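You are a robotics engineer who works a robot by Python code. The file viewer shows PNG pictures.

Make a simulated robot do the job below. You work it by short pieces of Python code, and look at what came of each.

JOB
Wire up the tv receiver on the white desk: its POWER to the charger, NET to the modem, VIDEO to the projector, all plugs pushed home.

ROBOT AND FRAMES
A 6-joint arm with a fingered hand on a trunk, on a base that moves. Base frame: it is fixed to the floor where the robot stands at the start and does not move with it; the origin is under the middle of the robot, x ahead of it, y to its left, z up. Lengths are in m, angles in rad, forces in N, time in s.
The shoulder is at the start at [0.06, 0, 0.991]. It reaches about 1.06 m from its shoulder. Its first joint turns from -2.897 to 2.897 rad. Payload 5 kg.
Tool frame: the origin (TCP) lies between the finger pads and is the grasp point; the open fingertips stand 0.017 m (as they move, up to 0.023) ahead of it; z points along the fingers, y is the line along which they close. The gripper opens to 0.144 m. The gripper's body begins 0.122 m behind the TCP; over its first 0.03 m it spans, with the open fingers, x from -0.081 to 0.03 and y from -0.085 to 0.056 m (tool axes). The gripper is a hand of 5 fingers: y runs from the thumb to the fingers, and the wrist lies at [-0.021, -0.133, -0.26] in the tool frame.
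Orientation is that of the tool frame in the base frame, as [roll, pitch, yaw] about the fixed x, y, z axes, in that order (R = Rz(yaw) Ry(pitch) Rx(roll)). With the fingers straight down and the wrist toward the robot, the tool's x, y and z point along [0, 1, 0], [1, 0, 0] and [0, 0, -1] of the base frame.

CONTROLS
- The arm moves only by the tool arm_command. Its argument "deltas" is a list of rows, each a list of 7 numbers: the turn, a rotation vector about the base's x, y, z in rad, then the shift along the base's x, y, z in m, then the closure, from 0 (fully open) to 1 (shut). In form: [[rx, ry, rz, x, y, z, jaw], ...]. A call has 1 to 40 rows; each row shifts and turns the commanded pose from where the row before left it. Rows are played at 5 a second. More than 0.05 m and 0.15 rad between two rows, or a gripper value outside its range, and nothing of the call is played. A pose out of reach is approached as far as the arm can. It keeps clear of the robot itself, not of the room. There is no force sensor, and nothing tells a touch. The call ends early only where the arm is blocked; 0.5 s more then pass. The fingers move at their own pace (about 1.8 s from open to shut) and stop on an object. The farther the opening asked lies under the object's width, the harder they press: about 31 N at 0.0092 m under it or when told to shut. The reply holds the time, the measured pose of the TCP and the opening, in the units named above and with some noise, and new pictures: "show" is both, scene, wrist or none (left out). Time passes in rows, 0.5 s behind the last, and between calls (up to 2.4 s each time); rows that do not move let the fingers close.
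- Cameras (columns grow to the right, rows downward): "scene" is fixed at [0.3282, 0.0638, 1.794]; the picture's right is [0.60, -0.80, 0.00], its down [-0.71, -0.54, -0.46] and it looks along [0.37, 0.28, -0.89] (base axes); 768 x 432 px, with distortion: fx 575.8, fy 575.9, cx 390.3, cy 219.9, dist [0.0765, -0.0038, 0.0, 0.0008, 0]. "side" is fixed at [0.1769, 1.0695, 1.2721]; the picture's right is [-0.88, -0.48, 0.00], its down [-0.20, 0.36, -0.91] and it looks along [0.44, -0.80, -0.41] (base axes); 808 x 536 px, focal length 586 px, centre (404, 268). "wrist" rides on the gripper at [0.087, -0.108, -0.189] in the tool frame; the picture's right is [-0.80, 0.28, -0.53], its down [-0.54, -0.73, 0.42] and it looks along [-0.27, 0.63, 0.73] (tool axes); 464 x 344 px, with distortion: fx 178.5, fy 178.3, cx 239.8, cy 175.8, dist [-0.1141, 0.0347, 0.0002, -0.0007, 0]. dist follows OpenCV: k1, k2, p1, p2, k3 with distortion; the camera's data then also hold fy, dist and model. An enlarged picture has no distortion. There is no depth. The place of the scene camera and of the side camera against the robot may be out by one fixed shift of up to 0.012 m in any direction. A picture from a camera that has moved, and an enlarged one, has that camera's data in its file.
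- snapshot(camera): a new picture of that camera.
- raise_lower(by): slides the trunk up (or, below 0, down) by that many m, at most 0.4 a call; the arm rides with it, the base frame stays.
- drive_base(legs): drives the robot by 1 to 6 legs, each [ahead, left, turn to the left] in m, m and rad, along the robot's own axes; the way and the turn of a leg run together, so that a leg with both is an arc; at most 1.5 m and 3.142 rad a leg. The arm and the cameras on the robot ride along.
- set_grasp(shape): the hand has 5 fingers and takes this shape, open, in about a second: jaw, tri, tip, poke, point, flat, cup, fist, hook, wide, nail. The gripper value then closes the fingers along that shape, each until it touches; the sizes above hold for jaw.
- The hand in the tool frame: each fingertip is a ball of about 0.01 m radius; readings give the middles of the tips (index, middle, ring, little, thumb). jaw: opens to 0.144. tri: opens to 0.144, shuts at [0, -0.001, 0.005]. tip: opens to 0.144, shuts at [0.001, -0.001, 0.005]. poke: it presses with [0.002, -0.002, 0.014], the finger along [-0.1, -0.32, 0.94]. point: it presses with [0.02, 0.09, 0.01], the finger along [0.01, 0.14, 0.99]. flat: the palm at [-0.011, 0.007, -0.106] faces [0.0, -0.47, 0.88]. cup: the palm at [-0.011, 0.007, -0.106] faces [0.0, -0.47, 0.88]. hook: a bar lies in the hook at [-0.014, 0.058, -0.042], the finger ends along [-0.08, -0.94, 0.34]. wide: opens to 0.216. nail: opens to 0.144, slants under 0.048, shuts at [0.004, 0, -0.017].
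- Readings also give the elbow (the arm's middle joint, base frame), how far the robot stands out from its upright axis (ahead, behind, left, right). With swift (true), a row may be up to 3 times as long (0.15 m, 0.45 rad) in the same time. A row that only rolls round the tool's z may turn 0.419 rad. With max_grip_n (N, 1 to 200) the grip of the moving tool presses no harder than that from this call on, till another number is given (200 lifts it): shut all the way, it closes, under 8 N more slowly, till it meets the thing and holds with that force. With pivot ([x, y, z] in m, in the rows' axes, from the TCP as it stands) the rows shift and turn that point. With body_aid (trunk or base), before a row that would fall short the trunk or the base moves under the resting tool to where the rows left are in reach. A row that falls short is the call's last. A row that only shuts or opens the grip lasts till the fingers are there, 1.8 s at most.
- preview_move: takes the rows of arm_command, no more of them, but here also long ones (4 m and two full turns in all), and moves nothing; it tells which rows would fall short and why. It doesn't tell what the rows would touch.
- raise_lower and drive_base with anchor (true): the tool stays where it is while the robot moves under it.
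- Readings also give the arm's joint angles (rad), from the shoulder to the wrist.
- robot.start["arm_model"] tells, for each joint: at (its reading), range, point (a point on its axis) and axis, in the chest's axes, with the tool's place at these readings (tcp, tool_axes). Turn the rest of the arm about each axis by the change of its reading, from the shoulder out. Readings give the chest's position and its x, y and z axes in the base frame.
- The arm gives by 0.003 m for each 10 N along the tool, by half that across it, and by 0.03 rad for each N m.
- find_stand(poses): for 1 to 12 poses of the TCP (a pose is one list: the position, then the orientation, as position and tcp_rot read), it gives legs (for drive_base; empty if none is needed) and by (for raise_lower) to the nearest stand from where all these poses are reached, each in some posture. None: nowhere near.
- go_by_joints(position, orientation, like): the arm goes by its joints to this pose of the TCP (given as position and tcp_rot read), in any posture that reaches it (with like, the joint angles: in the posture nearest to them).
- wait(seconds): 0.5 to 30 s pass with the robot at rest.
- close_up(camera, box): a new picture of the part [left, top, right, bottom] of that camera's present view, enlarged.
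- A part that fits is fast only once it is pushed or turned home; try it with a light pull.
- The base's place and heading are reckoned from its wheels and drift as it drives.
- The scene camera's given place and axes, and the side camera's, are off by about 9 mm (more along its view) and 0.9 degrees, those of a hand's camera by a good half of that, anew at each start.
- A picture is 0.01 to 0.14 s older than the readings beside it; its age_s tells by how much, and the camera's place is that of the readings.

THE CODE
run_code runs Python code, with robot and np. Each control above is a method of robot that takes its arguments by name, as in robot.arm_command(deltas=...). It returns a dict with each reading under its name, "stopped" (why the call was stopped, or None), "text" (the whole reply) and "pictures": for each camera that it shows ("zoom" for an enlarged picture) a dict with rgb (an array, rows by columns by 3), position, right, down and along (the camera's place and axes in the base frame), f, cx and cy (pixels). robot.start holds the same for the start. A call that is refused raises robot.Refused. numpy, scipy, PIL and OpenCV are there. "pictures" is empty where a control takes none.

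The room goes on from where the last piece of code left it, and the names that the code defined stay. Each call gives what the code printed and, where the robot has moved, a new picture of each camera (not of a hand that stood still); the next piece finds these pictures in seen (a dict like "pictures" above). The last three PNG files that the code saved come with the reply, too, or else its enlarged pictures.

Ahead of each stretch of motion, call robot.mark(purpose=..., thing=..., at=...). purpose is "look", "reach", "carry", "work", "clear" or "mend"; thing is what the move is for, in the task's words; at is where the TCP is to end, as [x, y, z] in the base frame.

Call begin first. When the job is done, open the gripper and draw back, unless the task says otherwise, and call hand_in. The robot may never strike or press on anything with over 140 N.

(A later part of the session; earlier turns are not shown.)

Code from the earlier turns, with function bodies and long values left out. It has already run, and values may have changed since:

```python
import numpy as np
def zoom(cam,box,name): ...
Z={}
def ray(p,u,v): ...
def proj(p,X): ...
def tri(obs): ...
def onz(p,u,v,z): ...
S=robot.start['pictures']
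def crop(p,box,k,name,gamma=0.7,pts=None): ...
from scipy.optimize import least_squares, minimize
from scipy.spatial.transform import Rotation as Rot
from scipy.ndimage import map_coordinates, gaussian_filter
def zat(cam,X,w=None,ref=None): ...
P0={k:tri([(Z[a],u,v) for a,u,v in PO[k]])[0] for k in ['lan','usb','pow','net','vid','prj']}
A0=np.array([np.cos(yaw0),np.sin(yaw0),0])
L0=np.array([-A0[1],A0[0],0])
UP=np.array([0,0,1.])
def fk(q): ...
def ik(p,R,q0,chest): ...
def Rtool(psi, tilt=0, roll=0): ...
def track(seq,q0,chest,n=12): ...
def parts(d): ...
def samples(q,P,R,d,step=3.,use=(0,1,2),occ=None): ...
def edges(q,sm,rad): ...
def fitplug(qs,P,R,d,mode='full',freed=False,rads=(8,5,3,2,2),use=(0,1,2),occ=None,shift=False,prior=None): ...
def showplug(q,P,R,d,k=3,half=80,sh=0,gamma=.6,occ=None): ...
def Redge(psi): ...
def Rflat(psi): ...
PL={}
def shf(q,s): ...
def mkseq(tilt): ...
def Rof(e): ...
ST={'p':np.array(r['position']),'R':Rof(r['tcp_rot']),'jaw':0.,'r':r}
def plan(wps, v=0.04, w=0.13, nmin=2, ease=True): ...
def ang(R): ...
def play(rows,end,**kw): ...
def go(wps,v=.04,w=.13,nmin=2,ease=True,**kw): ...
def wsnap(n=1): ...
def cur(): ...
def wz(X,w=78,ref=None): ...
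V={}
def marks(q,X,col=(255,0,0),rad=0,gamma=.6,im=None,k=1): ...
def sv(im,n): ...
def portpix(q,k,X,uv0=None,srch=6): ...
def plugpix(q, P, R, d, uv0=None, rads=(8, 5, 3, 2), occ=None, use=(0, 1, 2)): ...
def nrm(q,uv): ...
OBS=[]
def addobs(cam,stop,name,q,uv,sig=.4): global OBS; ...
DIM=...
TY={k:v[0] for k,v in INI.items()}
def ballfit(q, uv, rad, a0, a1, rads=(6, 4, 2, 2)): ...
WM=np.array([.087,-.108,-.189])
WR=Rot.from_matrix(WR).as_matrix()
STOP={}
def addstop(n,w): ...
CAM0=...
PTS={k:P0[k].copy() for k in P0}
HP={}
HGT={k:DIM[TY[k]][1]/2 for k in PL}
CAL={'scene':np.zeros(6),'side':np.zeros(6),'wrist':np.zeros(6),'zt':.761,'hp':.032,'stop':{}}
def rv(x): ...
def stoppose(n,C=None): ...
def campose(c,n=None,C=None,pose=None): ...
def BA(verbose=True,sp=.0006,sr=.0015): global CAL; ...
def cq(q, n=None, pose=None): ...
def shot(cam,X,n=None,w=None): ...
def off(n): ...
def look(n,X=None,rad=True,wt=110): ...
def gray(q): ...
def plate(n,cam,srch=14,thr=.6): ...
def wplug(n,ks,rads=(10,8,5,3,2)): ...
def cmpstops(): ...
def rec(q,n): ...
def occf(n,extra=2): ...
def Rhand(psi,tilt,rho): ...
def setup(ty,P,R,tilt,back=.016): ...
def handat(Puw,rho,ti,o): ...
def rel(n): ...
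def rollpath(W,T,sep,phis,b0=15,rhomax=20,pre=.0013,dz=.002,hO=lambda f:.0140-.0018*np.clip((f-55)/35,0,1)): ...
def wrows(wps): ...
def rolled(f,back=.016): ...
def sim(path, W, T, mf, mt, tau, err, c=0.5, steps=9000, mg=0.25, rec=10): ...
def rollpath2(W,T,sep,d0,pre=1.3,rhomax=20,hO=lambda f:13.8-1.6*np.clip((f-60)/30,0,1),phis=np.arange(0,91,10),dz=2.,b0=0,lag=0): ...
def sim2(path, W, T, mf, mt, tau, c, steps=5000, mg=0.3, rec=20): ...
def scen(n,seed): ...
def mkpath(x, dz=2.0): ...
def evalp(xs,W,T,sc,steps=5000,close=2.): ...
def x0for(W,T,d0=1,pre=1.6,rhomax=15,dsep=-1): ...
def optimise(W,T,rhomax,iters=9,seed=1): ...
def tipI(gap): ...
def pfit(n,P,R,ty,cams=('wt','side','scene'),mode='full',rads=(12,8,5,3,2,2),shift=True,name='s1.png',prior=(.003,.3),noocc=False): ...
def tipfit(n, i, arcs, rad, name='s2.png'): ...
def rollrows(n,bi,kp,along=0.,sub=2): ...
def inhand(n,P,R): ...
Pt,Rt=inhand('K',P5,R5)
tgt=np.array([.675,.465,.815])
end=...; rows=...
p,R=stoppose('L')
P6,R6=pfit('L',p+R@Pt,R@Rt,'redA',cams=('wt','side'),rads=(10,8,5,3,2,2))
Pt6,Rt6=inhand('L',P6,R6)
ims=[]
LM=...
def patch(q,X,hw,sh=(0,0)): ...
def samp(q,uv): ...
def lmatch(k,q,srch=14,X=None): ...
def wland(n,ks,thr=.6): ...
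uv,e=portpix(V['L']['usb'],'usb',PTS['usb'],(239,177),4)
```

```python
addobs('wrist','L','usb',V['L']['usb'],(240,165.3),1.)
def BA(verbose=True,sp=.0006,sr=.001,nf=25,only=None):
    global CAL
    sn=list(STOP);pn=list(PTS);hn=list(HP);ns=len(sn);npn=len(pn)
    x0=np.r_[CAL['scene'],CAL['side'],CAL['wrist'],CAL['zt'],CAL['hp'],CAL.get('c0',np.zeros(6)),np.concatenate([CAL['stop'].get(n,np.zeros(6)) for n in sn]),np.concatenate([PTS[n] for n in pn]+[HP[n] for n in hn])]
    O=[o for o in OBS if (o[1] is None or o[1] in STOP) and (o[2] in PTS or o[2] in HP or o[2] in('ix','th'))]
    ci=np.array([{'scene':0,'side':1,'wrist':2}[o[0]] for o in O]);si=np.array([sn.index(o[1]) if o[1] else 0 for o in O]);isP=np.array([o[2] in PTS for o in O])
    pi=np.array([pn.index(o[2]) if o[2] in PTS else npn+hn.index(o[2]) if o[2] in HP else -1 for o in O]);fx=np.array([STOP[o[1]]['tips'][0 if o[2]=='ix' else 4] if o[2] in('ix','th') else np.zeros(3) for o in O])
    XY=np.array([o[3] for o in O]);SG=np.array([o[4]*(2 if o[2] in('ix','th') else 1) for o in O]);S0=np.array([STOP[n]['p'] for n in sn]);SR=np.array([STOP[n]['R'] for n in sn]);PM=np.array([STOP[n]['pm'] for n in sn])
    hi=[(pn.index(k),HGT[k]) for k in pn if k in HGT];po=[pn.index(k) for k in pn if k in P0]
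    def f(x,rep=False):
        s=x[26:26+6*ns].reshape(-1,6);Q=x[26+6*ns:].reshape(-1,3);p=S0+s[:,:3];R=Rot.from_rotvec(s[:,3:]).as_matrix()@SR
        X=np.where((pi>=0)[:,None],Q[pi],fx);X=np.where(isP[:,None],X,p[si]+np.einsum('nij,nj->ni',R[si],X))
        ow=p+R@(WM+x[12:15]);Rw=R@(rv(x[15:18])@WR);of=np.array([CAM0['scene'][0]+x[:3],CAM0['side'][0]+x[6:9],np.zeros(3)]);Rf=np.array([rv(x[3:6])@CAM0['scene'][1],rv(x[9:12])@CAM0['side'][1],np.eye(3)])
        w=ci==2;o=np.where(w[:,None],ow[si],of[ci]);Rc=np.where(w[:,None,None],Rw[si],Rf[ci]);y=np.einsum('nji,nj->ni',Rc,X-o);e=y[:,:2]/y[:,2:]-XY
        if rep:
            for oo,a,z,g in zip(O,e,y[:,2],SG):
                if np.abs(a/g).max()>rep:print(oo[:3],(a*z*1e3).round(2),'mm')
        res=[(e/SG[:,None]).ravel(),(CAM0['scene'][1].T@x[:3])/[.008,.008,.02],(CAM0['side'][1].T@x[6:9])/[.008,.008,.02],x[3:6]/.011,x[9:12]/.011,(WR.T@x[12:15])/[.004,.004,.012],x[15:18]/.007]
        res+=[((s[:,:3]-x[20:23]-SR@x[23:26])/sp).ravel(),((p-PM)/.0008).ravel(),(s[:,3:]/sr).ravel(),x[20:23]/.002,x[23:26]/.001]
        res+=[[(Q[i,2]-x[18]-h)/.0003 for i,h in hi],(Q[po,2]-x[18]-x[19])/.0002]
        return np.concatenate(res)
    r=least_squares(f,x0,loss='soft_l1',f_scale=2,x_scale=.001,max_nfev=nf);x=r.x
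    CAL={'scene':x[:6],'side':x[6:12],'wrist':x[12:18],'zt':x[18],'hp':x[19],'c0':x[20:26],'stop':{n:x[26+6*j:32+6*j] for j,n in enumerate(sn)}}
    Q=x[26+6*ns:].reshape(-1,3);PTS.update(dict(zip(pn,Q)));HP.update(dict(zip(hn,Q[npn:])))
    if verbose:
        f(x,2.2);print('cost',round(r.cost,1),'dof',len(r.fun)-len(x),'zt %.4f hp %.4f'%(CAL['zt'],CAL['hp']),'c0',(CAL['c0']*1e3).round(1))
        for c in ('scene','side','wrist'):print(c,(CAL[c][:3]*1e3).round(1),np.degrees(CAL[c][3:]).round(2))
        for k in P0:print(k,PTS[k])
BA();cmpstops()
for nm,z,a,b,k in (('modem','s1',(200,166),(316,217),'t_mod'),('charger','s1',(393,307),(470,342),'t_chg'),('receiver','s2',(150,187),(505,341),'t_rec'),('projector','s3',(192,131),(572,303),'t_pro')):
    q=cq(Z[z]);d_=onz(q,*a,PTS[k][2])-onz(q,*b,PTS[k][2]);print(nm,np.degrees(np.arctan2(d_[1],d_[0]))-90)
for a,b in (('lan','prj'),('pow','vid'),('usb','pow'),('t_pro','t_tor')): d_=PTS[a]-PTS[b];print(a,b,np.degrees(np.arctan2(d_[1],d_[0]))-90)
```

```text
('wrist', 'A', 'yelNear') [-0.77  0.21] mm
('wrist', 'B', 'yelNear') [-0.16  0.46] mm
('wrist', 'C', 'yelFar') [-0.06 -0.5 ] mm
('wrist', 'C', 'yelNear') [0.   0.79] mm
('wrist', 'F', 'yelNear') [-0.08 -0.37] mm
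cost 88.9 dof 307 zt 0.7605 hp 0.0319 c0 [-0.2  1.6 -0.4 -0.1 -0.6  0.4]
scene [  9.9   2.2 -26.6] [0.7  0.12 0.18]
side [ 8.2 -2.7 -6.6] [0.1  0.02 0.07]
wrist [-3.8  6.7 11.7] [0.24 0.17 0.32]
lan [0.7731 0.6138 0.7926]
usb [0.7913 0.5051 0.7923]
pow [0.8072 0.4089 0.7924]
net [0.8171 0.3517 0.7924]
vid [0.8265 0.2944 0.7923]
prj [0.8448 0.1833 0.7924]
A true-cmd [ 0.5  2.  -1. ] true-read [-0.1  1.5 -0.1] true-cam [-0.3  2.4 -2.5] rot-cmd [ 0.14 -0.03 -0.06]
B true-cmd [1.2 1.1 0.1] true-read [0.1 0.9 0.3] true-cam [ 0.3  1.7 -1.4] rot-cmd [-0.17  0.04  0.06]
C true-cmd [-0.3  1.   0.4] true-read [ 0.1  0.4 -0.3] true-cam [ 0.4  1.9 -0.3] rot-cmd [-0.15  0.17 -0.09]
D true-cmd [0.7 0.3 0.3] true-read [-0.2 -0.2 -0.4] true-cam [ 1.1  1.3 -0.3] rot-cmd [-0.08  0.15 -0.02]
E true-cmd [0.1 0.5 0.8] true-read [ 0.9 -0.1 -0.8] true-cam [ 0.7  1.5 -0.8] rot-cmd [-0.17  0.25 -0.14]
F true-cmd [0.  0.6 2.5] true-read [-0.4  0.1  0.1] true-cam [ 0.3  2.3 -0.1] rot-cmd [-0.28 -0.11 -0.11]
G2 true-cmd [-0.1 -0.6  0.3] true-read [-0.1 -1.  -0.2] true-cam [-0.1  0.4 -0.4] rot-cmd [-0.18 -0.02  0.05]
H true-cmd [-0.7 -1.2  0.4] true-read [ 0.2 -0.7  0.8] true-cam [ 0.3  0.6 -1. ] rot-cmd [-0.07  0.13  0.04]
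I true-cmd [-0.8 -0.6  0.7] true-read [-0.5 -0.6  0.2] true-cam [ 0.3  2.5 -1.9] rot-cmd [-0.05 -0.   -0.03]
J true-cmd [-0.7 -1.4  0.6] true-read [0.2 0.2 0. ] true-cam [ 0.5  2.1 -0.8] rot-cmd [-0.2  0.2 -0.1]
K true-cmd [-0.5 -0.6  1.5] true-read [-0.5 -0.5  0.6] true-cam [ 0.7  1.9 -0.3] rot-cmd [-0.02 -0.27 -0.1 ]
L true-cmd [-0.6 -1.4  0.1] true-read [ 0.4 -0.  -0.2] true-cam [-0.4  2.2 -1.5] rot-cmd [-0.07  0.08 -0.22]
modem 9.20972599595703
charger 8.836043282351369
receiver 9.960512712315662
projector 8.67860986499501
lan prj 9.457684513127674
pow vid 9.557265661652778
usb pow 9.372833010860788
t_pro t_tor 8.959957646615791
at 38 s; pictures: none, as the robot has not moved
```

```python
yaw0=np.radians(9.5);A0=np.array([np.cos(yaw0),np.sin(yaw0),0]);L0=np.array([-A0[1],A0[0],0]);RP=Rflat(9.5)
for k in DIM: DIM[k]=DIM[k]*.993
p,R=stoppose('L')
P6,R6=pfit('L',p+R@Pt6,R@Rt6,'redA',cams=('wt','side'),rads=(6,5,3,2,2));Pt6,Rt6=inhand('L',P6,R6)
def aim(n,Pt,Rt,port,ty,gap,dl=0,dz=0):
    # commanded pose that puts the tongue's tip `gap` before the port
    p,R=stoppose(n);o=p-STOP[n]['cp'];dR=R@STOP[n]['cR'].T
    Rh=RP@Rt.T;P=PTS[port]-A0*(DIM[ty][3]+gap)+L0*dl+UP*dz
    return P-Rh@Pt-o,dR.T@Rh
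pa,Ra=aim('L',Pt6,Rt6,'usb','redA',.006);print(pa,ang(Ra))
robot.mark(purpose='carry',thing='red power cable, USB plug to the charger',at=pa.tolist())
rows,end=plan([(pa-A0*.025+UP*.002,Ra,None),(pa,Ra,None)],v=.022,w=.11)
print(robot.preview_move(deltas=rows.tolist())['text'])
r=play(rows,end)
M_=look('M',X=PTS['usb']-A0*.02,rad=False,wt=90)
```

```text
front [0.6923 0.4581 0.8034] yaw/pitch/roll [-16.97  -1.04  -5.19] mid height 0.0432 e 0.25 shifts [[0.0, 0.0], [-3.4, -1.7]]
in hand: front [16.7  0.6 14.5] angles [-1.78 -9.97 -5.3 ] tips in plug frame [array([-16.6, -13.4,   4. ]), array([-17.5,  15.6,   8.5])]
[0.758  0.4999 0.8035] [10.56 10.19 -5.12]
every row is in reach
fingertips at the last pose, as now bent (base frame): [[0.762, 0.487, 0.797], [0.732, 0.49, 0.883], [0.707, 0.487, 0.889], [0.689, 0.484, 0.893], [0.755, 0.516, 0.802]]
t 40.8 rows 9 pos [0.7576, 0.4982, 0.8043] err mm [-0.4 -1.7  0.8] rot err deg [-0.17 -0.1   0.18] open 0.0104 
 tips [0.0009, 0.0131, 0.0064] [0.0012, -0.0162, 0.0045] q [-0.354, 0.508, 0.0, 1.412, -1.037, 1.447, 1.593]
stop M cmd [0.758  0.4999 0.8035] read-cmd [-0.4 -1.7  0.8] cam-cmd [ 0.2 -3.3  0.8] rot read [-0.17 -0.1   0.18] cam [-0.19 -0.03  0.2 ]
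at 41 s; pictures: scene, wrist, side, s1.png, s2.png, s3.png
```

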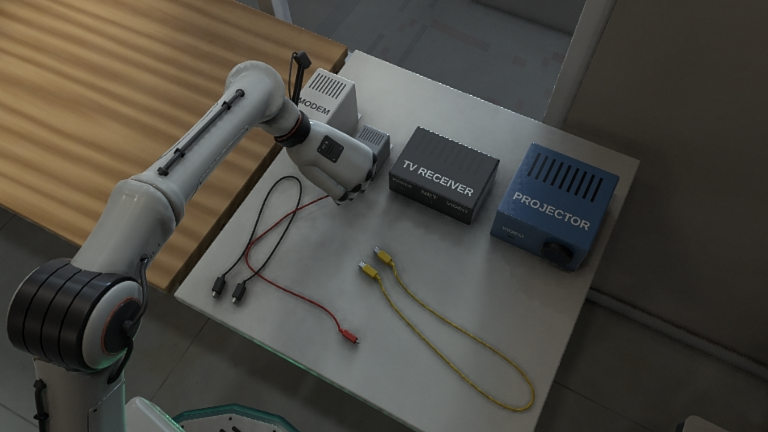

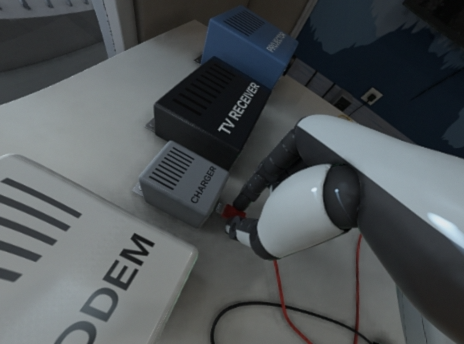

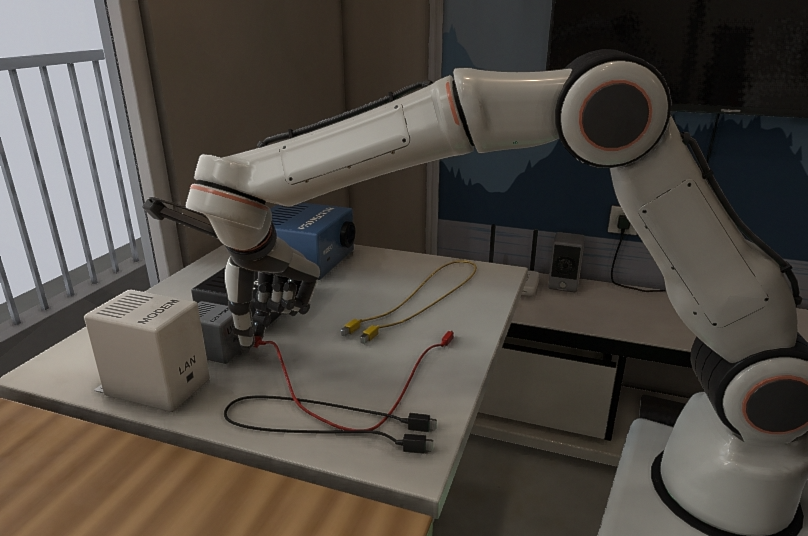

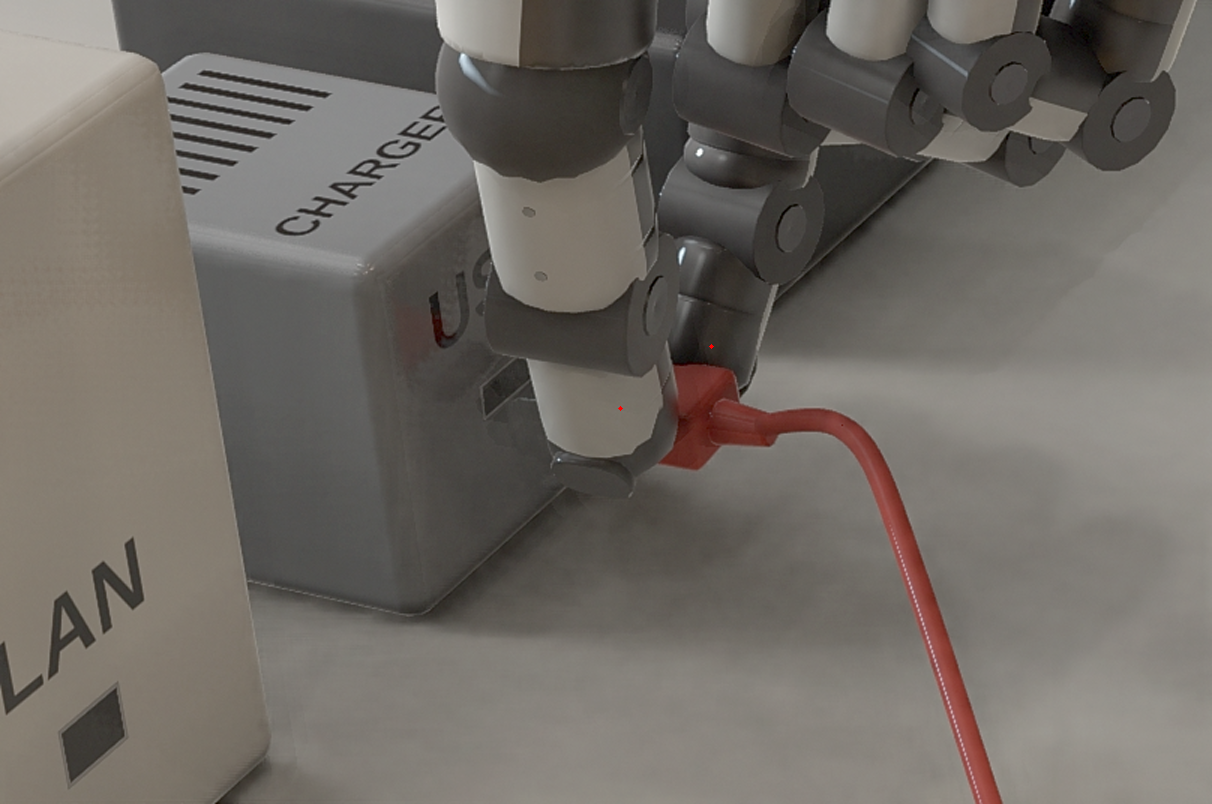

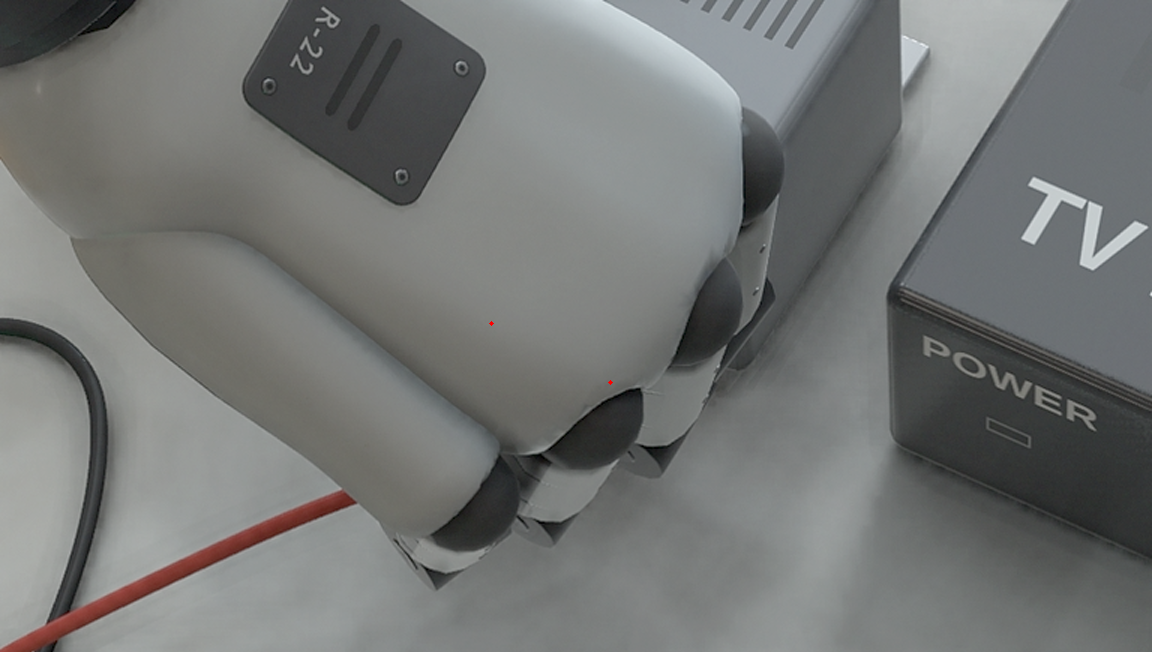

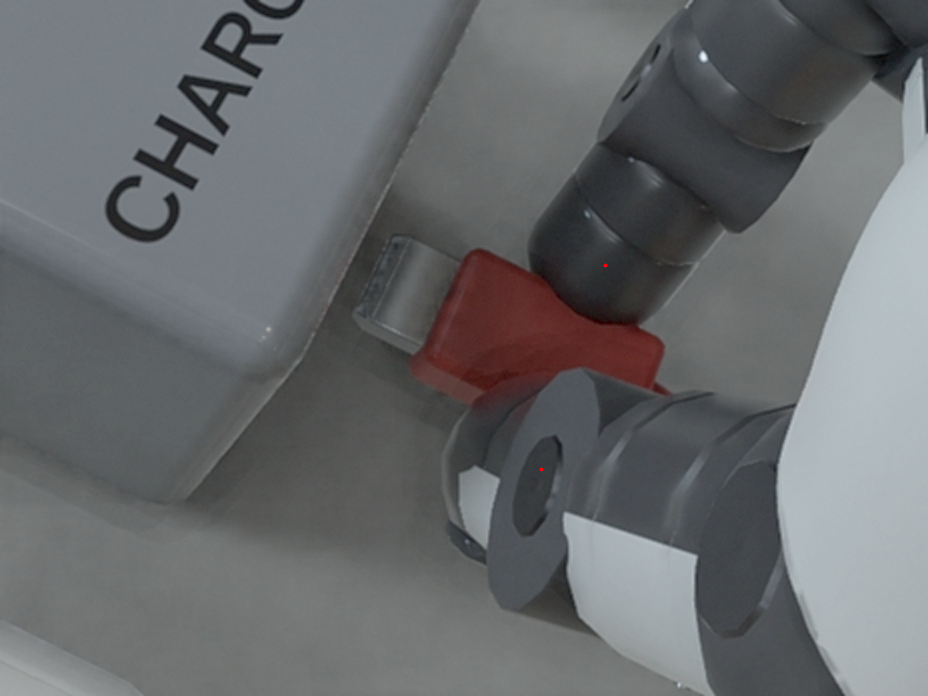

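```python
plate('M','scene');wland('M',['t_chg','t_tv','t_rec','t_ver','t_pro'],.55)
BA(False);print(CAL['stop']['M'],PTS['usb'])
def occf(n,extra=2):
    p,R=stoppose(n);t=STOP[n]['tips'];pts=[];rs=[]
    for i,sg,r0 in ((0,1,.0102),(4,-1,.0117)):
        for s in np.arange(0,.05,.004):
            pts.append(p+R@(t[i]+np.array([0,sg*.55*min(s,.03),-.82*s])));rs.append(r0+(.003 if s>.012 else 0))
    pts=np.array(pts);rs=np.array(rs);cache={}
    def occ(q,x):
        key=(id(q['rgb']),q['cx'],q['cy'])
        if key not in cache:
            dep=(pts-q['position'])@q['along'];k=np.ones(len(pts),bool)
            if q['cam']=='side' and (R[:,1]@q['along'])>.5:k[:len(k)//2]=False   # the index is then behind the plug
            cache[key]=(proj(q,pts)[k],(rs*q['f']/dep+extra)[k])
        uv,rr=cache[key];return (np.linalg.norm(uv-x,axis=1)<rr).any()
    return occ
def check(n,Pt,Rt,port,ty,shift=False,rads=(6,5,3,2,2),prior=(.001,.02)):
    p,R=stoppose(n);P,Rp=pfit(n,p+R@Pt,R@Rt,ty,cams=('wt','side'),rads=rads,shift=shift,prior=prior);Pt2,Rt2=inhand(n,P,Rp)
    tip=P+Rp[:,0]*DIM[ty][3];print('tip against port (in, left, up) mm',(RP.T@(tip-PTS[port])*1e3).round(2),'body front',(RP.T@(P-PTS[port])*1e3).round(2),'angles',ang(RP.T@Rp))
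    return Pt2,Rt2,P,Rp
Pt7,Rt7,P7,R7=check('M',Pt6,Rt6,'usb','redA')
sv(crop(cq(V['M']['side']),[300,200,540,340],5,None,.5),'s2.png')
```

```text
plate M scene [-3.86 -2.15] 0.96
M t_chg 0.72 [ 6.9 -7.4]
M t_tv 0.98 [ 4.7 -4.8]
M t_rec 0.98 [ 4.  -3.6]
M t_ver 0.98 [ 3.6 -3.1]
M t_pro 0.95 [ 3.  -2.3]
[-0.0004  0.0018 -0.0005  0.0001  0.0002  0.0003] [0.7908 0.505  0.7924]
front [0.7765 0.5031 0.7931] yaw/pitch/roll [10.88  0.08 -0.45] mid height 0.0325 e 0.26 shifts [[0.0, 0.0], [0.0, 0.0]]
in hand: front [17.   0.  13.9] angles [ -0.83 -10.07  -5.45] tips in plug frame [array([-16.9, -13.7,   3.3]), array([-17.4,  15.3,   8. ])]
tip against port (in, left, up) mm [-4.86  0.71  0.7 ] body front [-14.37   0.48   0.69] angles [ 1.38  0.08 -0.45]
at 41 s; pictures: s1.png, s2.png
```

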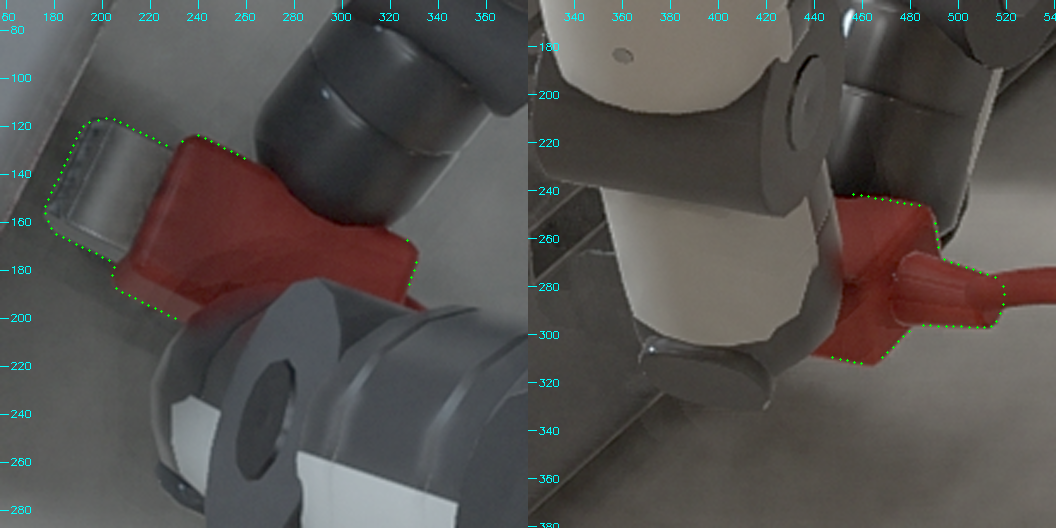

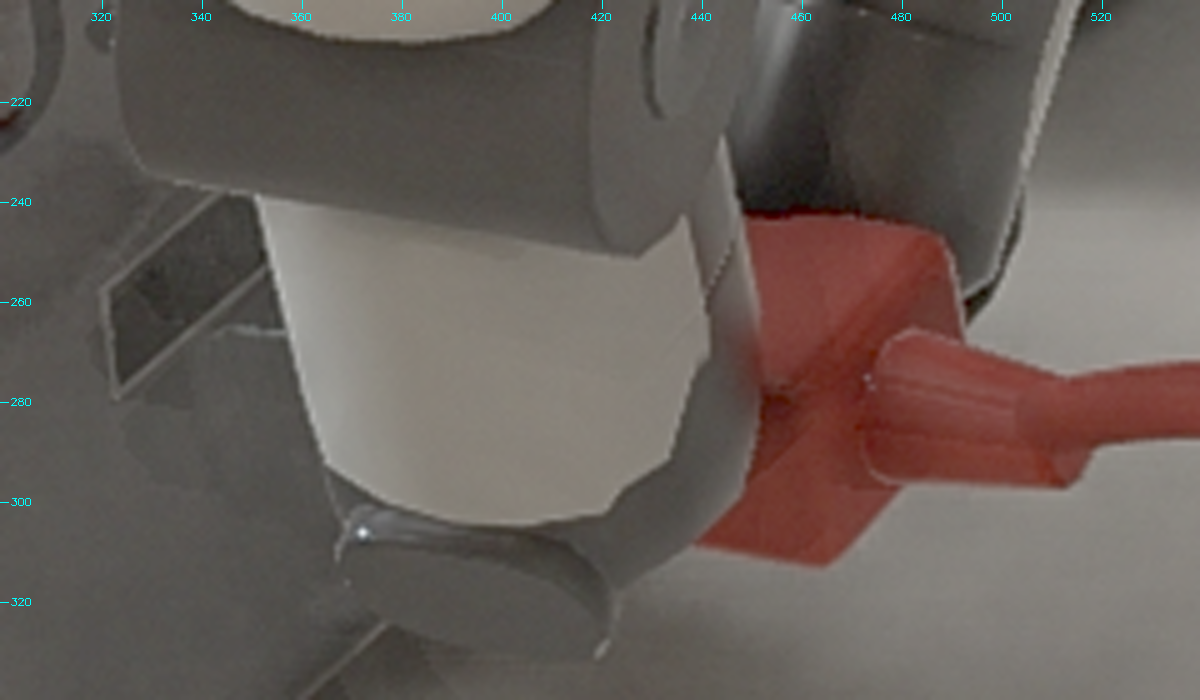

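```python
p1,R1_=aim('M',Pt7,Rt7,'usb','redA',.003)
robot.mark(purpose='work',thing='red power cable, USB plug into the charger',at=(p1+A0*.006).tolist())
r=play(*wrows([(p1,R1_,None),(p1+A0*.002,None,None),(p1+A0*.004,None,None),(p1+A0*.006,None,None)]))
def look(n,X=None,rad=False,wt=90,save=True):
    D={'w':wsnap()[0]};addstop(n,D['w']);s=STOP[n];s['p']=s['pc'].copy();s['R']=s['Rc'].copy()
    CAL['stop'][n]=np.r_[CAL['c0'][:3]+s['R']@CAL['c0'][3:],0,0,0]
    p,R=stoppose(n);X=p if X is None else X;T2=p+s['tips'][[0,4]]@R.T
    D['side']=shot('side',X);D['scene']=shot('scene',X);D['wt']=shot('wrist',X,n,wt);V[n]=D
    if save:
        for k,f,kk in (('side','s1.png',1.5),('scene','s2.png',1.5),('wt','s3.png',2)): sv(marks(D[k],T2,rad=.01 if rad else 0,k=kk),f)
    return D
def portlook(n,port,ty,Pt,Rt,lms,**kw):
    D=look(n,X=PTS[port]-A0*.02,save=False);plate(n,'scene');wland(n,lms,.55);BA(False,nf=10)
    print('true-cmd (in,left,up)',(RP.T@(stoppose(n)[0]-STOP[n]['cp'])*1e3).round(1))
    out=check(n,Pt,Rt,port,ty,**kw)
    sv(crop(cq(D['side']),[250,150,560,380],4,None,.5),'s2.png');sv(marks(D['wt'],PTS[port],k=2),'s3.png')
    return out
print('M true-cmd',(RP.T@(stoppose('M')[0]-STOP['M']['cp'])*1e3).round(1))
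Pt8,Rt8,P8,R8=portlook('N','usb','redA',Pt7,Rt7,['t_chg','t_tv','t_rec','t_ver'])
```

```text
t 42.0 rows 4 pos [0.7646, 0.4998, 0.8042] err mm [-1.2 -1.3  1.3] rot err deg [-0.14  0.12  0.16] open 0.0103 
 tips [0.0009, 0.0131, 0.0064] [-0.0003, -0.0169, 0.0045] q [-0.349, 0.541, 0.0, 1.36, -1.037, 1.484, 1.581]
M true-cmd [-0.4 -1.5  0.2]
stop N cmd [0.7658 0.5011 0.8029] read-cmd [-1.2 -1.3  1.3] cam-cmd [-1.4 -3.5  1.1] rot read [-0.14  0.12  0.16] cam [-0.27  0.13  0.04]
plate N scene [ 4.75 -2.41] 0.96
N t_chg 0.73 [3.4 4.7]
N t_tv 0.98 [2.6 3.4]
N t_rec 0.98 [2.3 2.7]
N t_ver 0.98 [2.1 2.2]
true-cmd (in,left,up) [-1.3 -1.6  0.6]
front [0.7828 0.5041 0.7931] yaw/pitch/roll [11.21 -0.87 -1.43] mid height 0.0326 e 0.19 shifts [[0.0, 0.0], [0.0, 0.0]]
in hand: front [16.5 -0.6 13.6] angles [  1.01 -10.91  -6.49] tips in plug frame [array([-16.9, -13.8,   2.5]), array([-18. ,  15.8,   7.7])]
tip against port (in, left, up) mm [1.97 0.57 0.35] body front [-7.54  0.29  0.49] angles [ 1.71 -0.87 -1.43]
at 42 s; pictures: scene, wrist, side, s1.png, s2.png, s3.png
```

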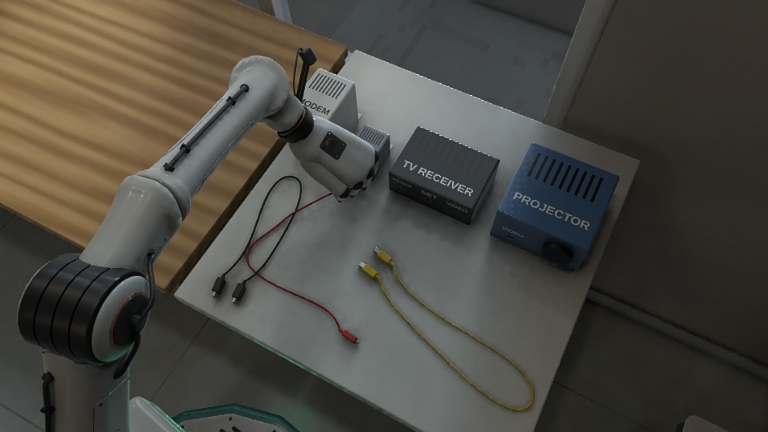

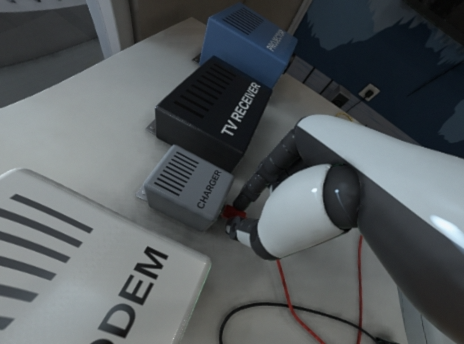

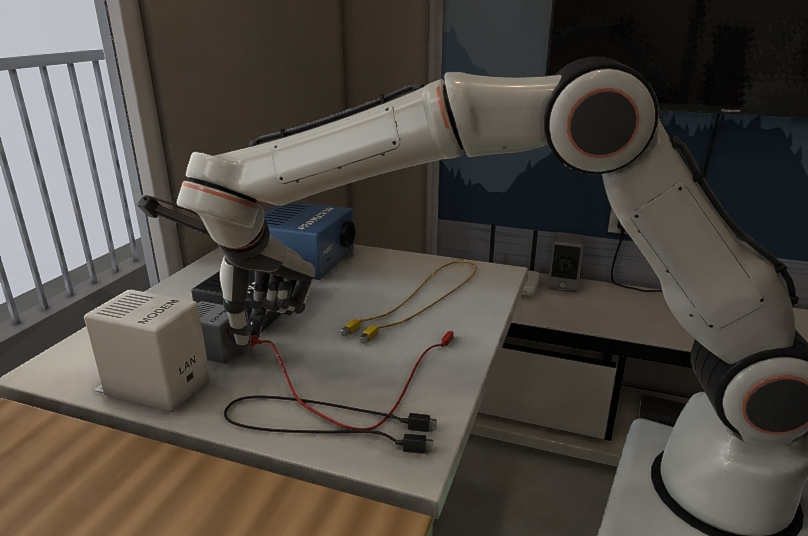

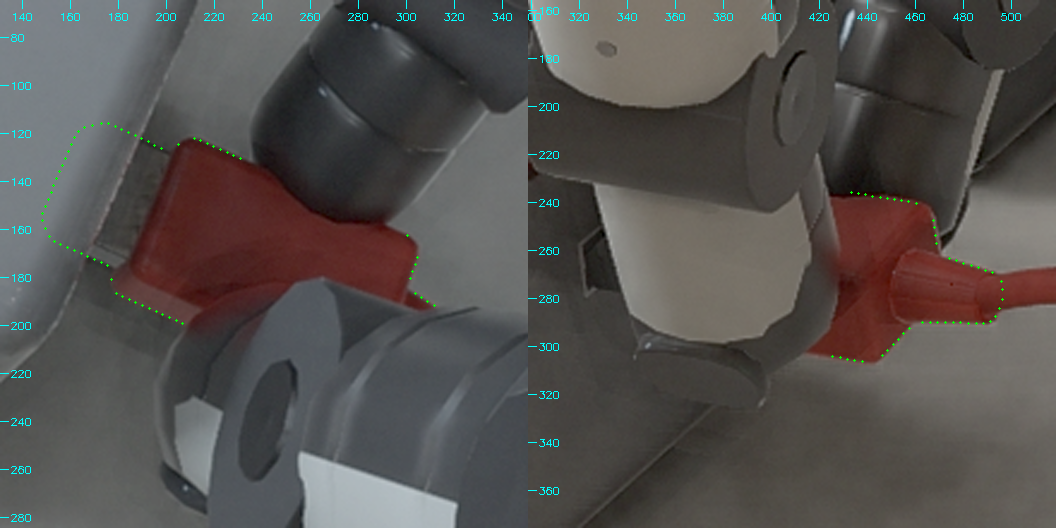

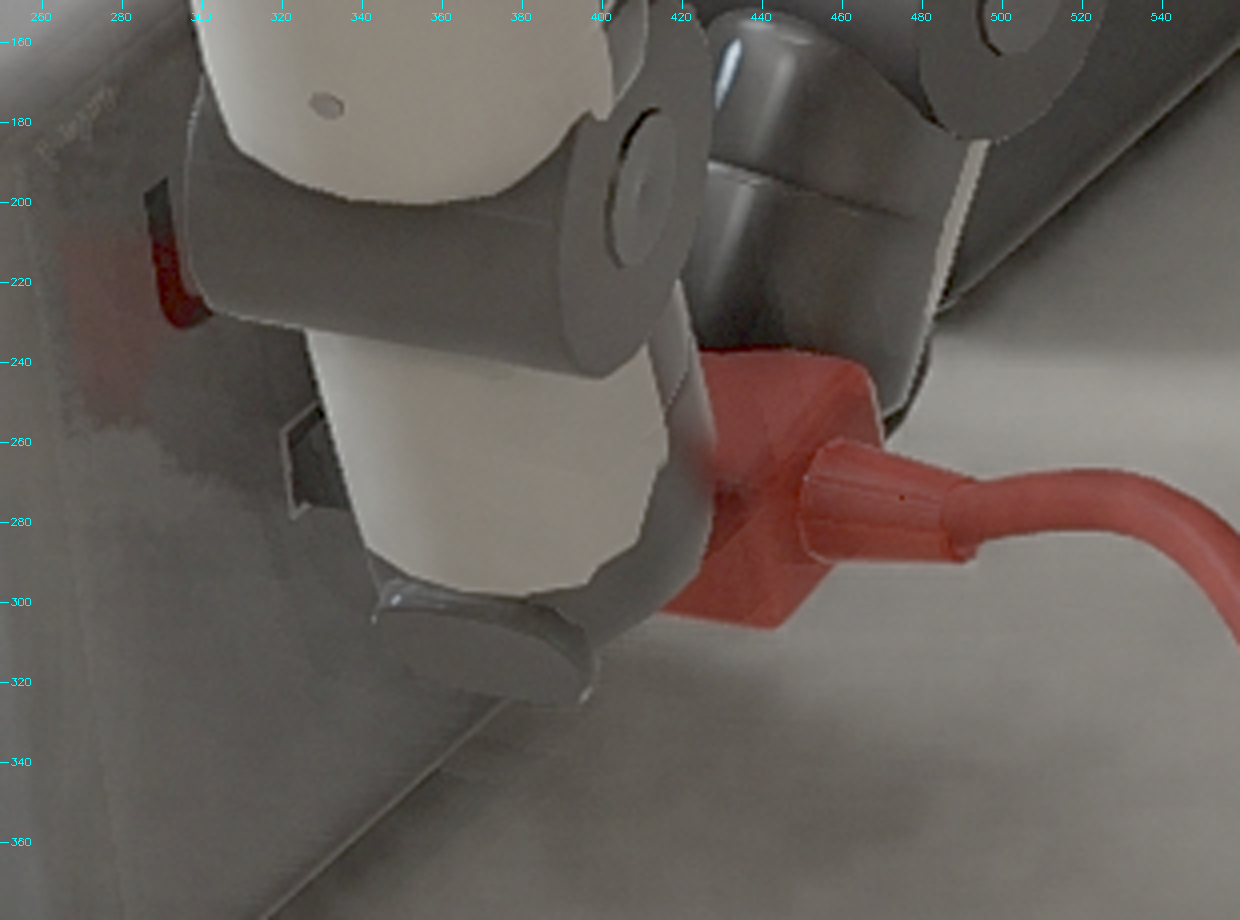

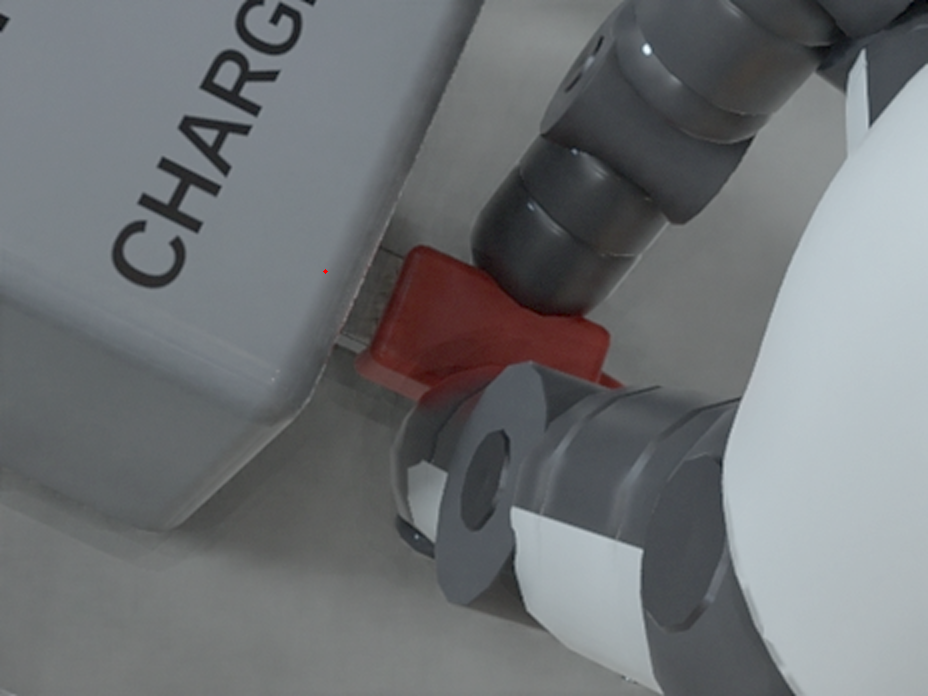

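```python
p0=ST['p'].copy()
robot.mark(purpose='work',thing='red power cable, USB plug into the charger',at=(p0+A0*.0095).tolist())
r=play(*wrows([(p0+A0*s+L0*.0002,None,None) for s in (.002,.0045,.007,.0085,.0095)]))
Pt9,Rt9,P9,R9=portlook('O','usb','redA',Pt8,Rt8,['t_chg','t_tv','t_rec','t_ver'],rads=(10,8,5,3,2))
```

```text
t 43.4 rows 5 pos [0.7712, 0.4987, 0.8037] err mm [-3.9 -4.1  0.8] rot err deg [-0.21  0.57 -0.07] open 0.0103 
 tips [0.0018, 0.0138, 0.0059] [-0.0046, -0.0166, 0.003] q [-0.346, 0.569, 0.0, 1.318, -1.04, 1.504, 1.56]
stop O cmd [0.7751 0.5028 0.8029] read-cmd [-3.9 -4.1  0.8] cam-cmd [-3.2 -5.3  2. ] rot read [-0.21  0.57 -0.07] cam [-0.28  0.47 -0.27]
plate O scene [2.17 2.57] 0.96
O t_chg 0.73 [-0.2  0.8]
O t_tv 0.98 [ 0.4 -0.1]
O t_rec 0.98 [ 0.7 -0.2]
O t_ver 0.98 [ 1.  -0.1]
true-cmd (in,left,up) [-4.2 -3.3  0.8]
front [0.7852 0.5039 0.7931] yaw/pitch/roll [18.12  1.5  -0.93] mid height 0.032 e 0.15 shifts [[0.0, 0.0], [0.0, 0.0]]
in hand: front [12.3 -1.6 13.1] angles [ 8.5  -8.83 -4.78] tips in plug frame [array([-13.6, -14.1,   4. ]), array([-15.8,  16.6,   9.1])]
tip against port (in, left, up) mm [4.26 1.15 0.73] body front [-5.13 -0.27  0.48] angles [ 8.62  1.5  -0.93]
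at 43 s; pictures: scene, wrist, side, s1.png, s2.png, s3.png
```

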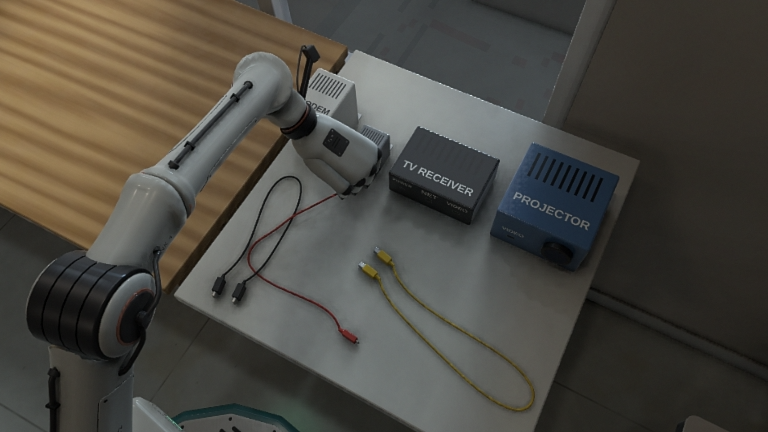

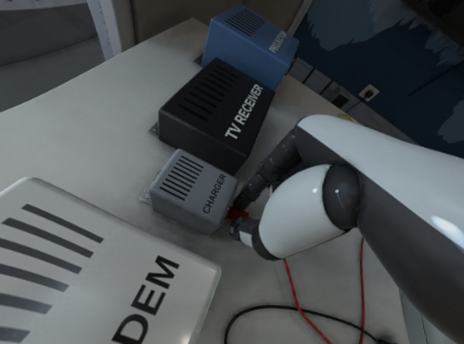

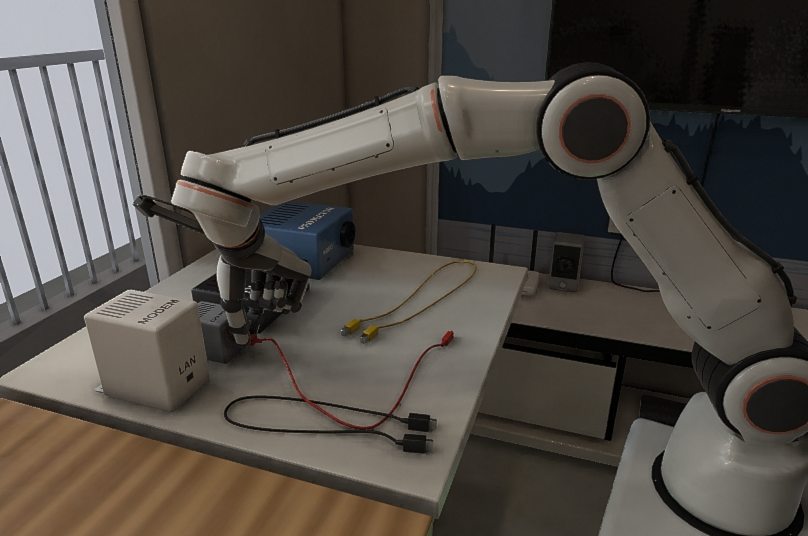

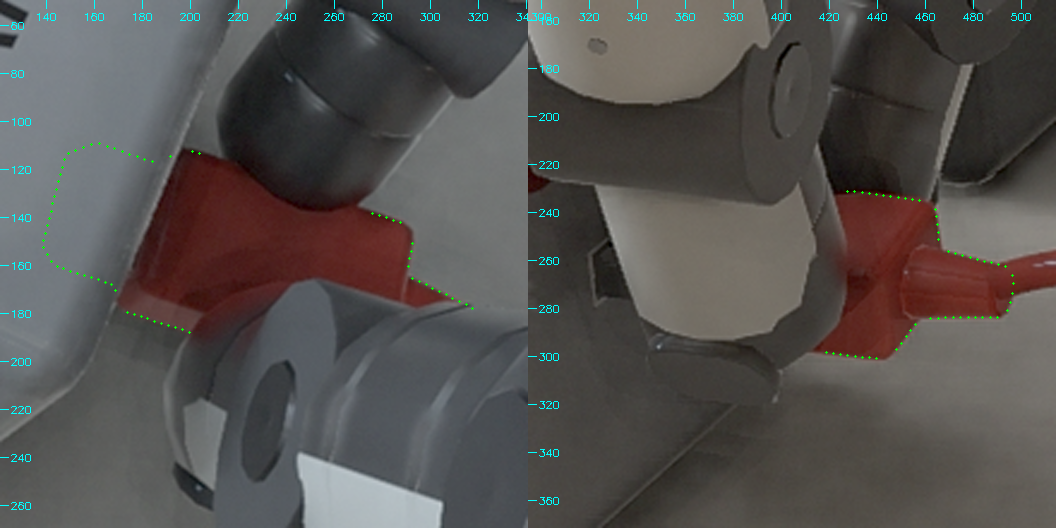

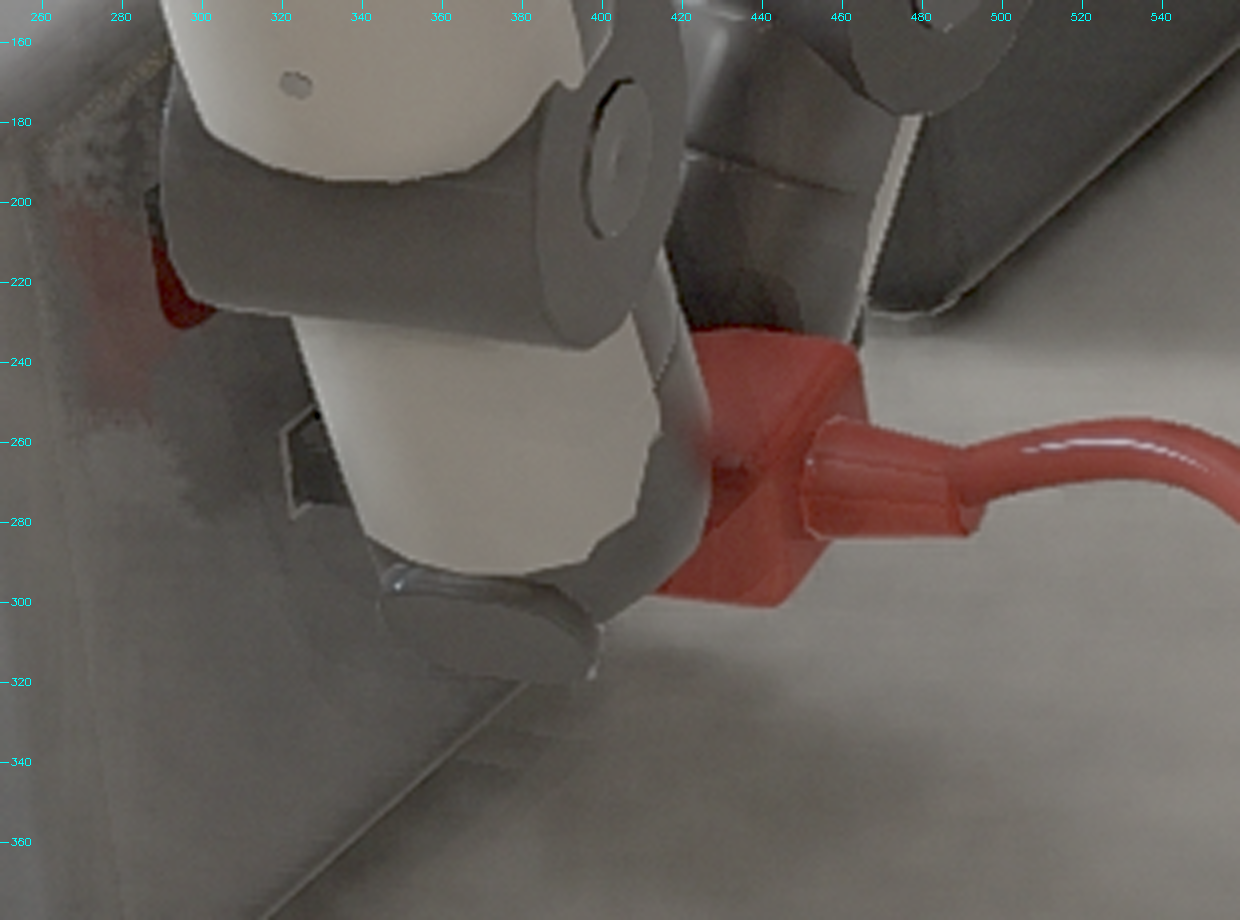

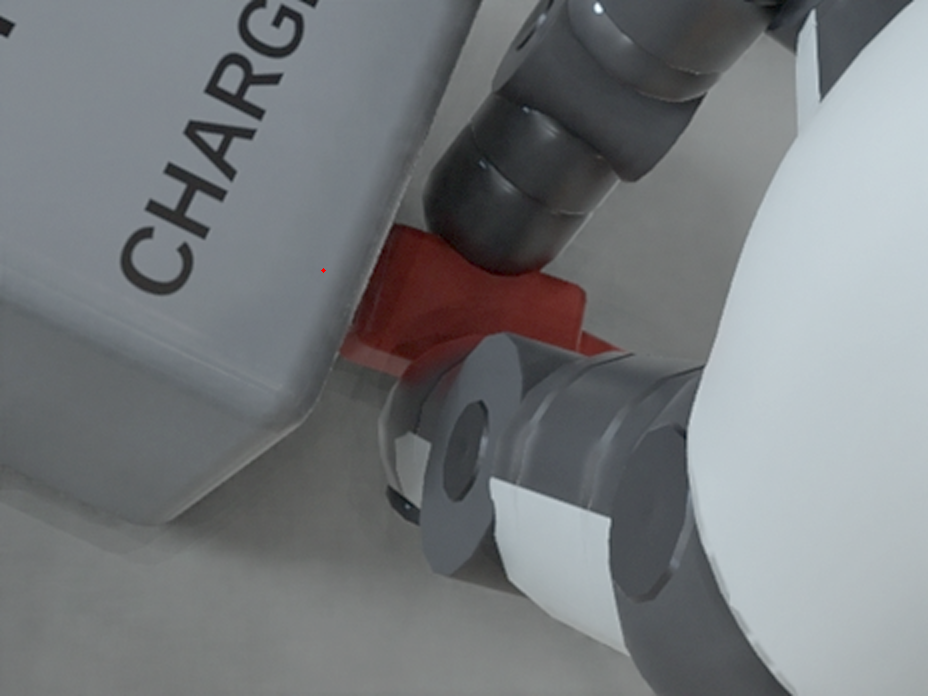

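```python
p0=ST['p'].copy();R0_=ST['R'].copy()
robot.mark(purpose='work',thing='red power cable, USB plug into the charger',at=(p0+L0*.0008).tolist())
r=play(*wrows([(p0-A0*.0005+L0*.0008*s,rv(UP*np.radians(-9*s))@R0_,None) for s in (.3,.65,1)]))
Pt10,Rt10,P10,R10=portlook('P','usb','redA',Pt9,Rt9,['t_chg','t_tv','t_rec','t_ver'],rads=(12,8,5,3,2),prior=(.002,.1))
```

```text
t 44.4 rows 3 pos [0.7716, 0.5014, 0.8039] err mm [-2.9 -2.1  1. ] rot err deg [0.16 0.19 0.04] open 0.0099 
 tips [0.0018, 0.0138, 0.0059] [-0.0046, -0.0166, 0.003] q [-0.356, 0.62, 0.0, 1.236, -1.073, 1.644, 1.627]
stop P cmd [0.7745 0.5035 0.8029] read-cmd [-2.9 -2.1  1. ] cam-cmd [-3.2 -1.9  1.4] rot read [0.16 0.19 0.04] cam [ 0.17  0.15 -0.1 ]
plate P scene [5.88 1.64] 0.96
P t_chg 0.73 [-3.5  7.6]
P t_tv 0.97 [-2.6  5.4]
P t_rec 0.98 [-1.9  4.8]
P t_ver 0.98 [-1.5  4.2]
true-cmd (in,left,up) [-3.6 -1.2  1.2]
front [0.7856 0.5047 0.7926] yaw/pitch/roll [ 9.18 -1.16  1.81] mid height 0.0321 e 0.16 shifts [[0.0, 0.0], [0.0, 0.0]]
in hand: front [12.2 -1.6 14. ] angles [  8.2  -11.86  -2.41] tips in plug frame [array([-13.9, -14. ,   4.8]), array([-16.5,  16.9,   8.5])]
tip against port (in, left, up) mm [ 4.84  0.36 -0.25] body front [-4.67  0.42 -0.06] angles [-0.32 -1.16  1.81]
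at 44 s; pictures: scene, wrist, side, s1.png, s2.png, s3.png
```

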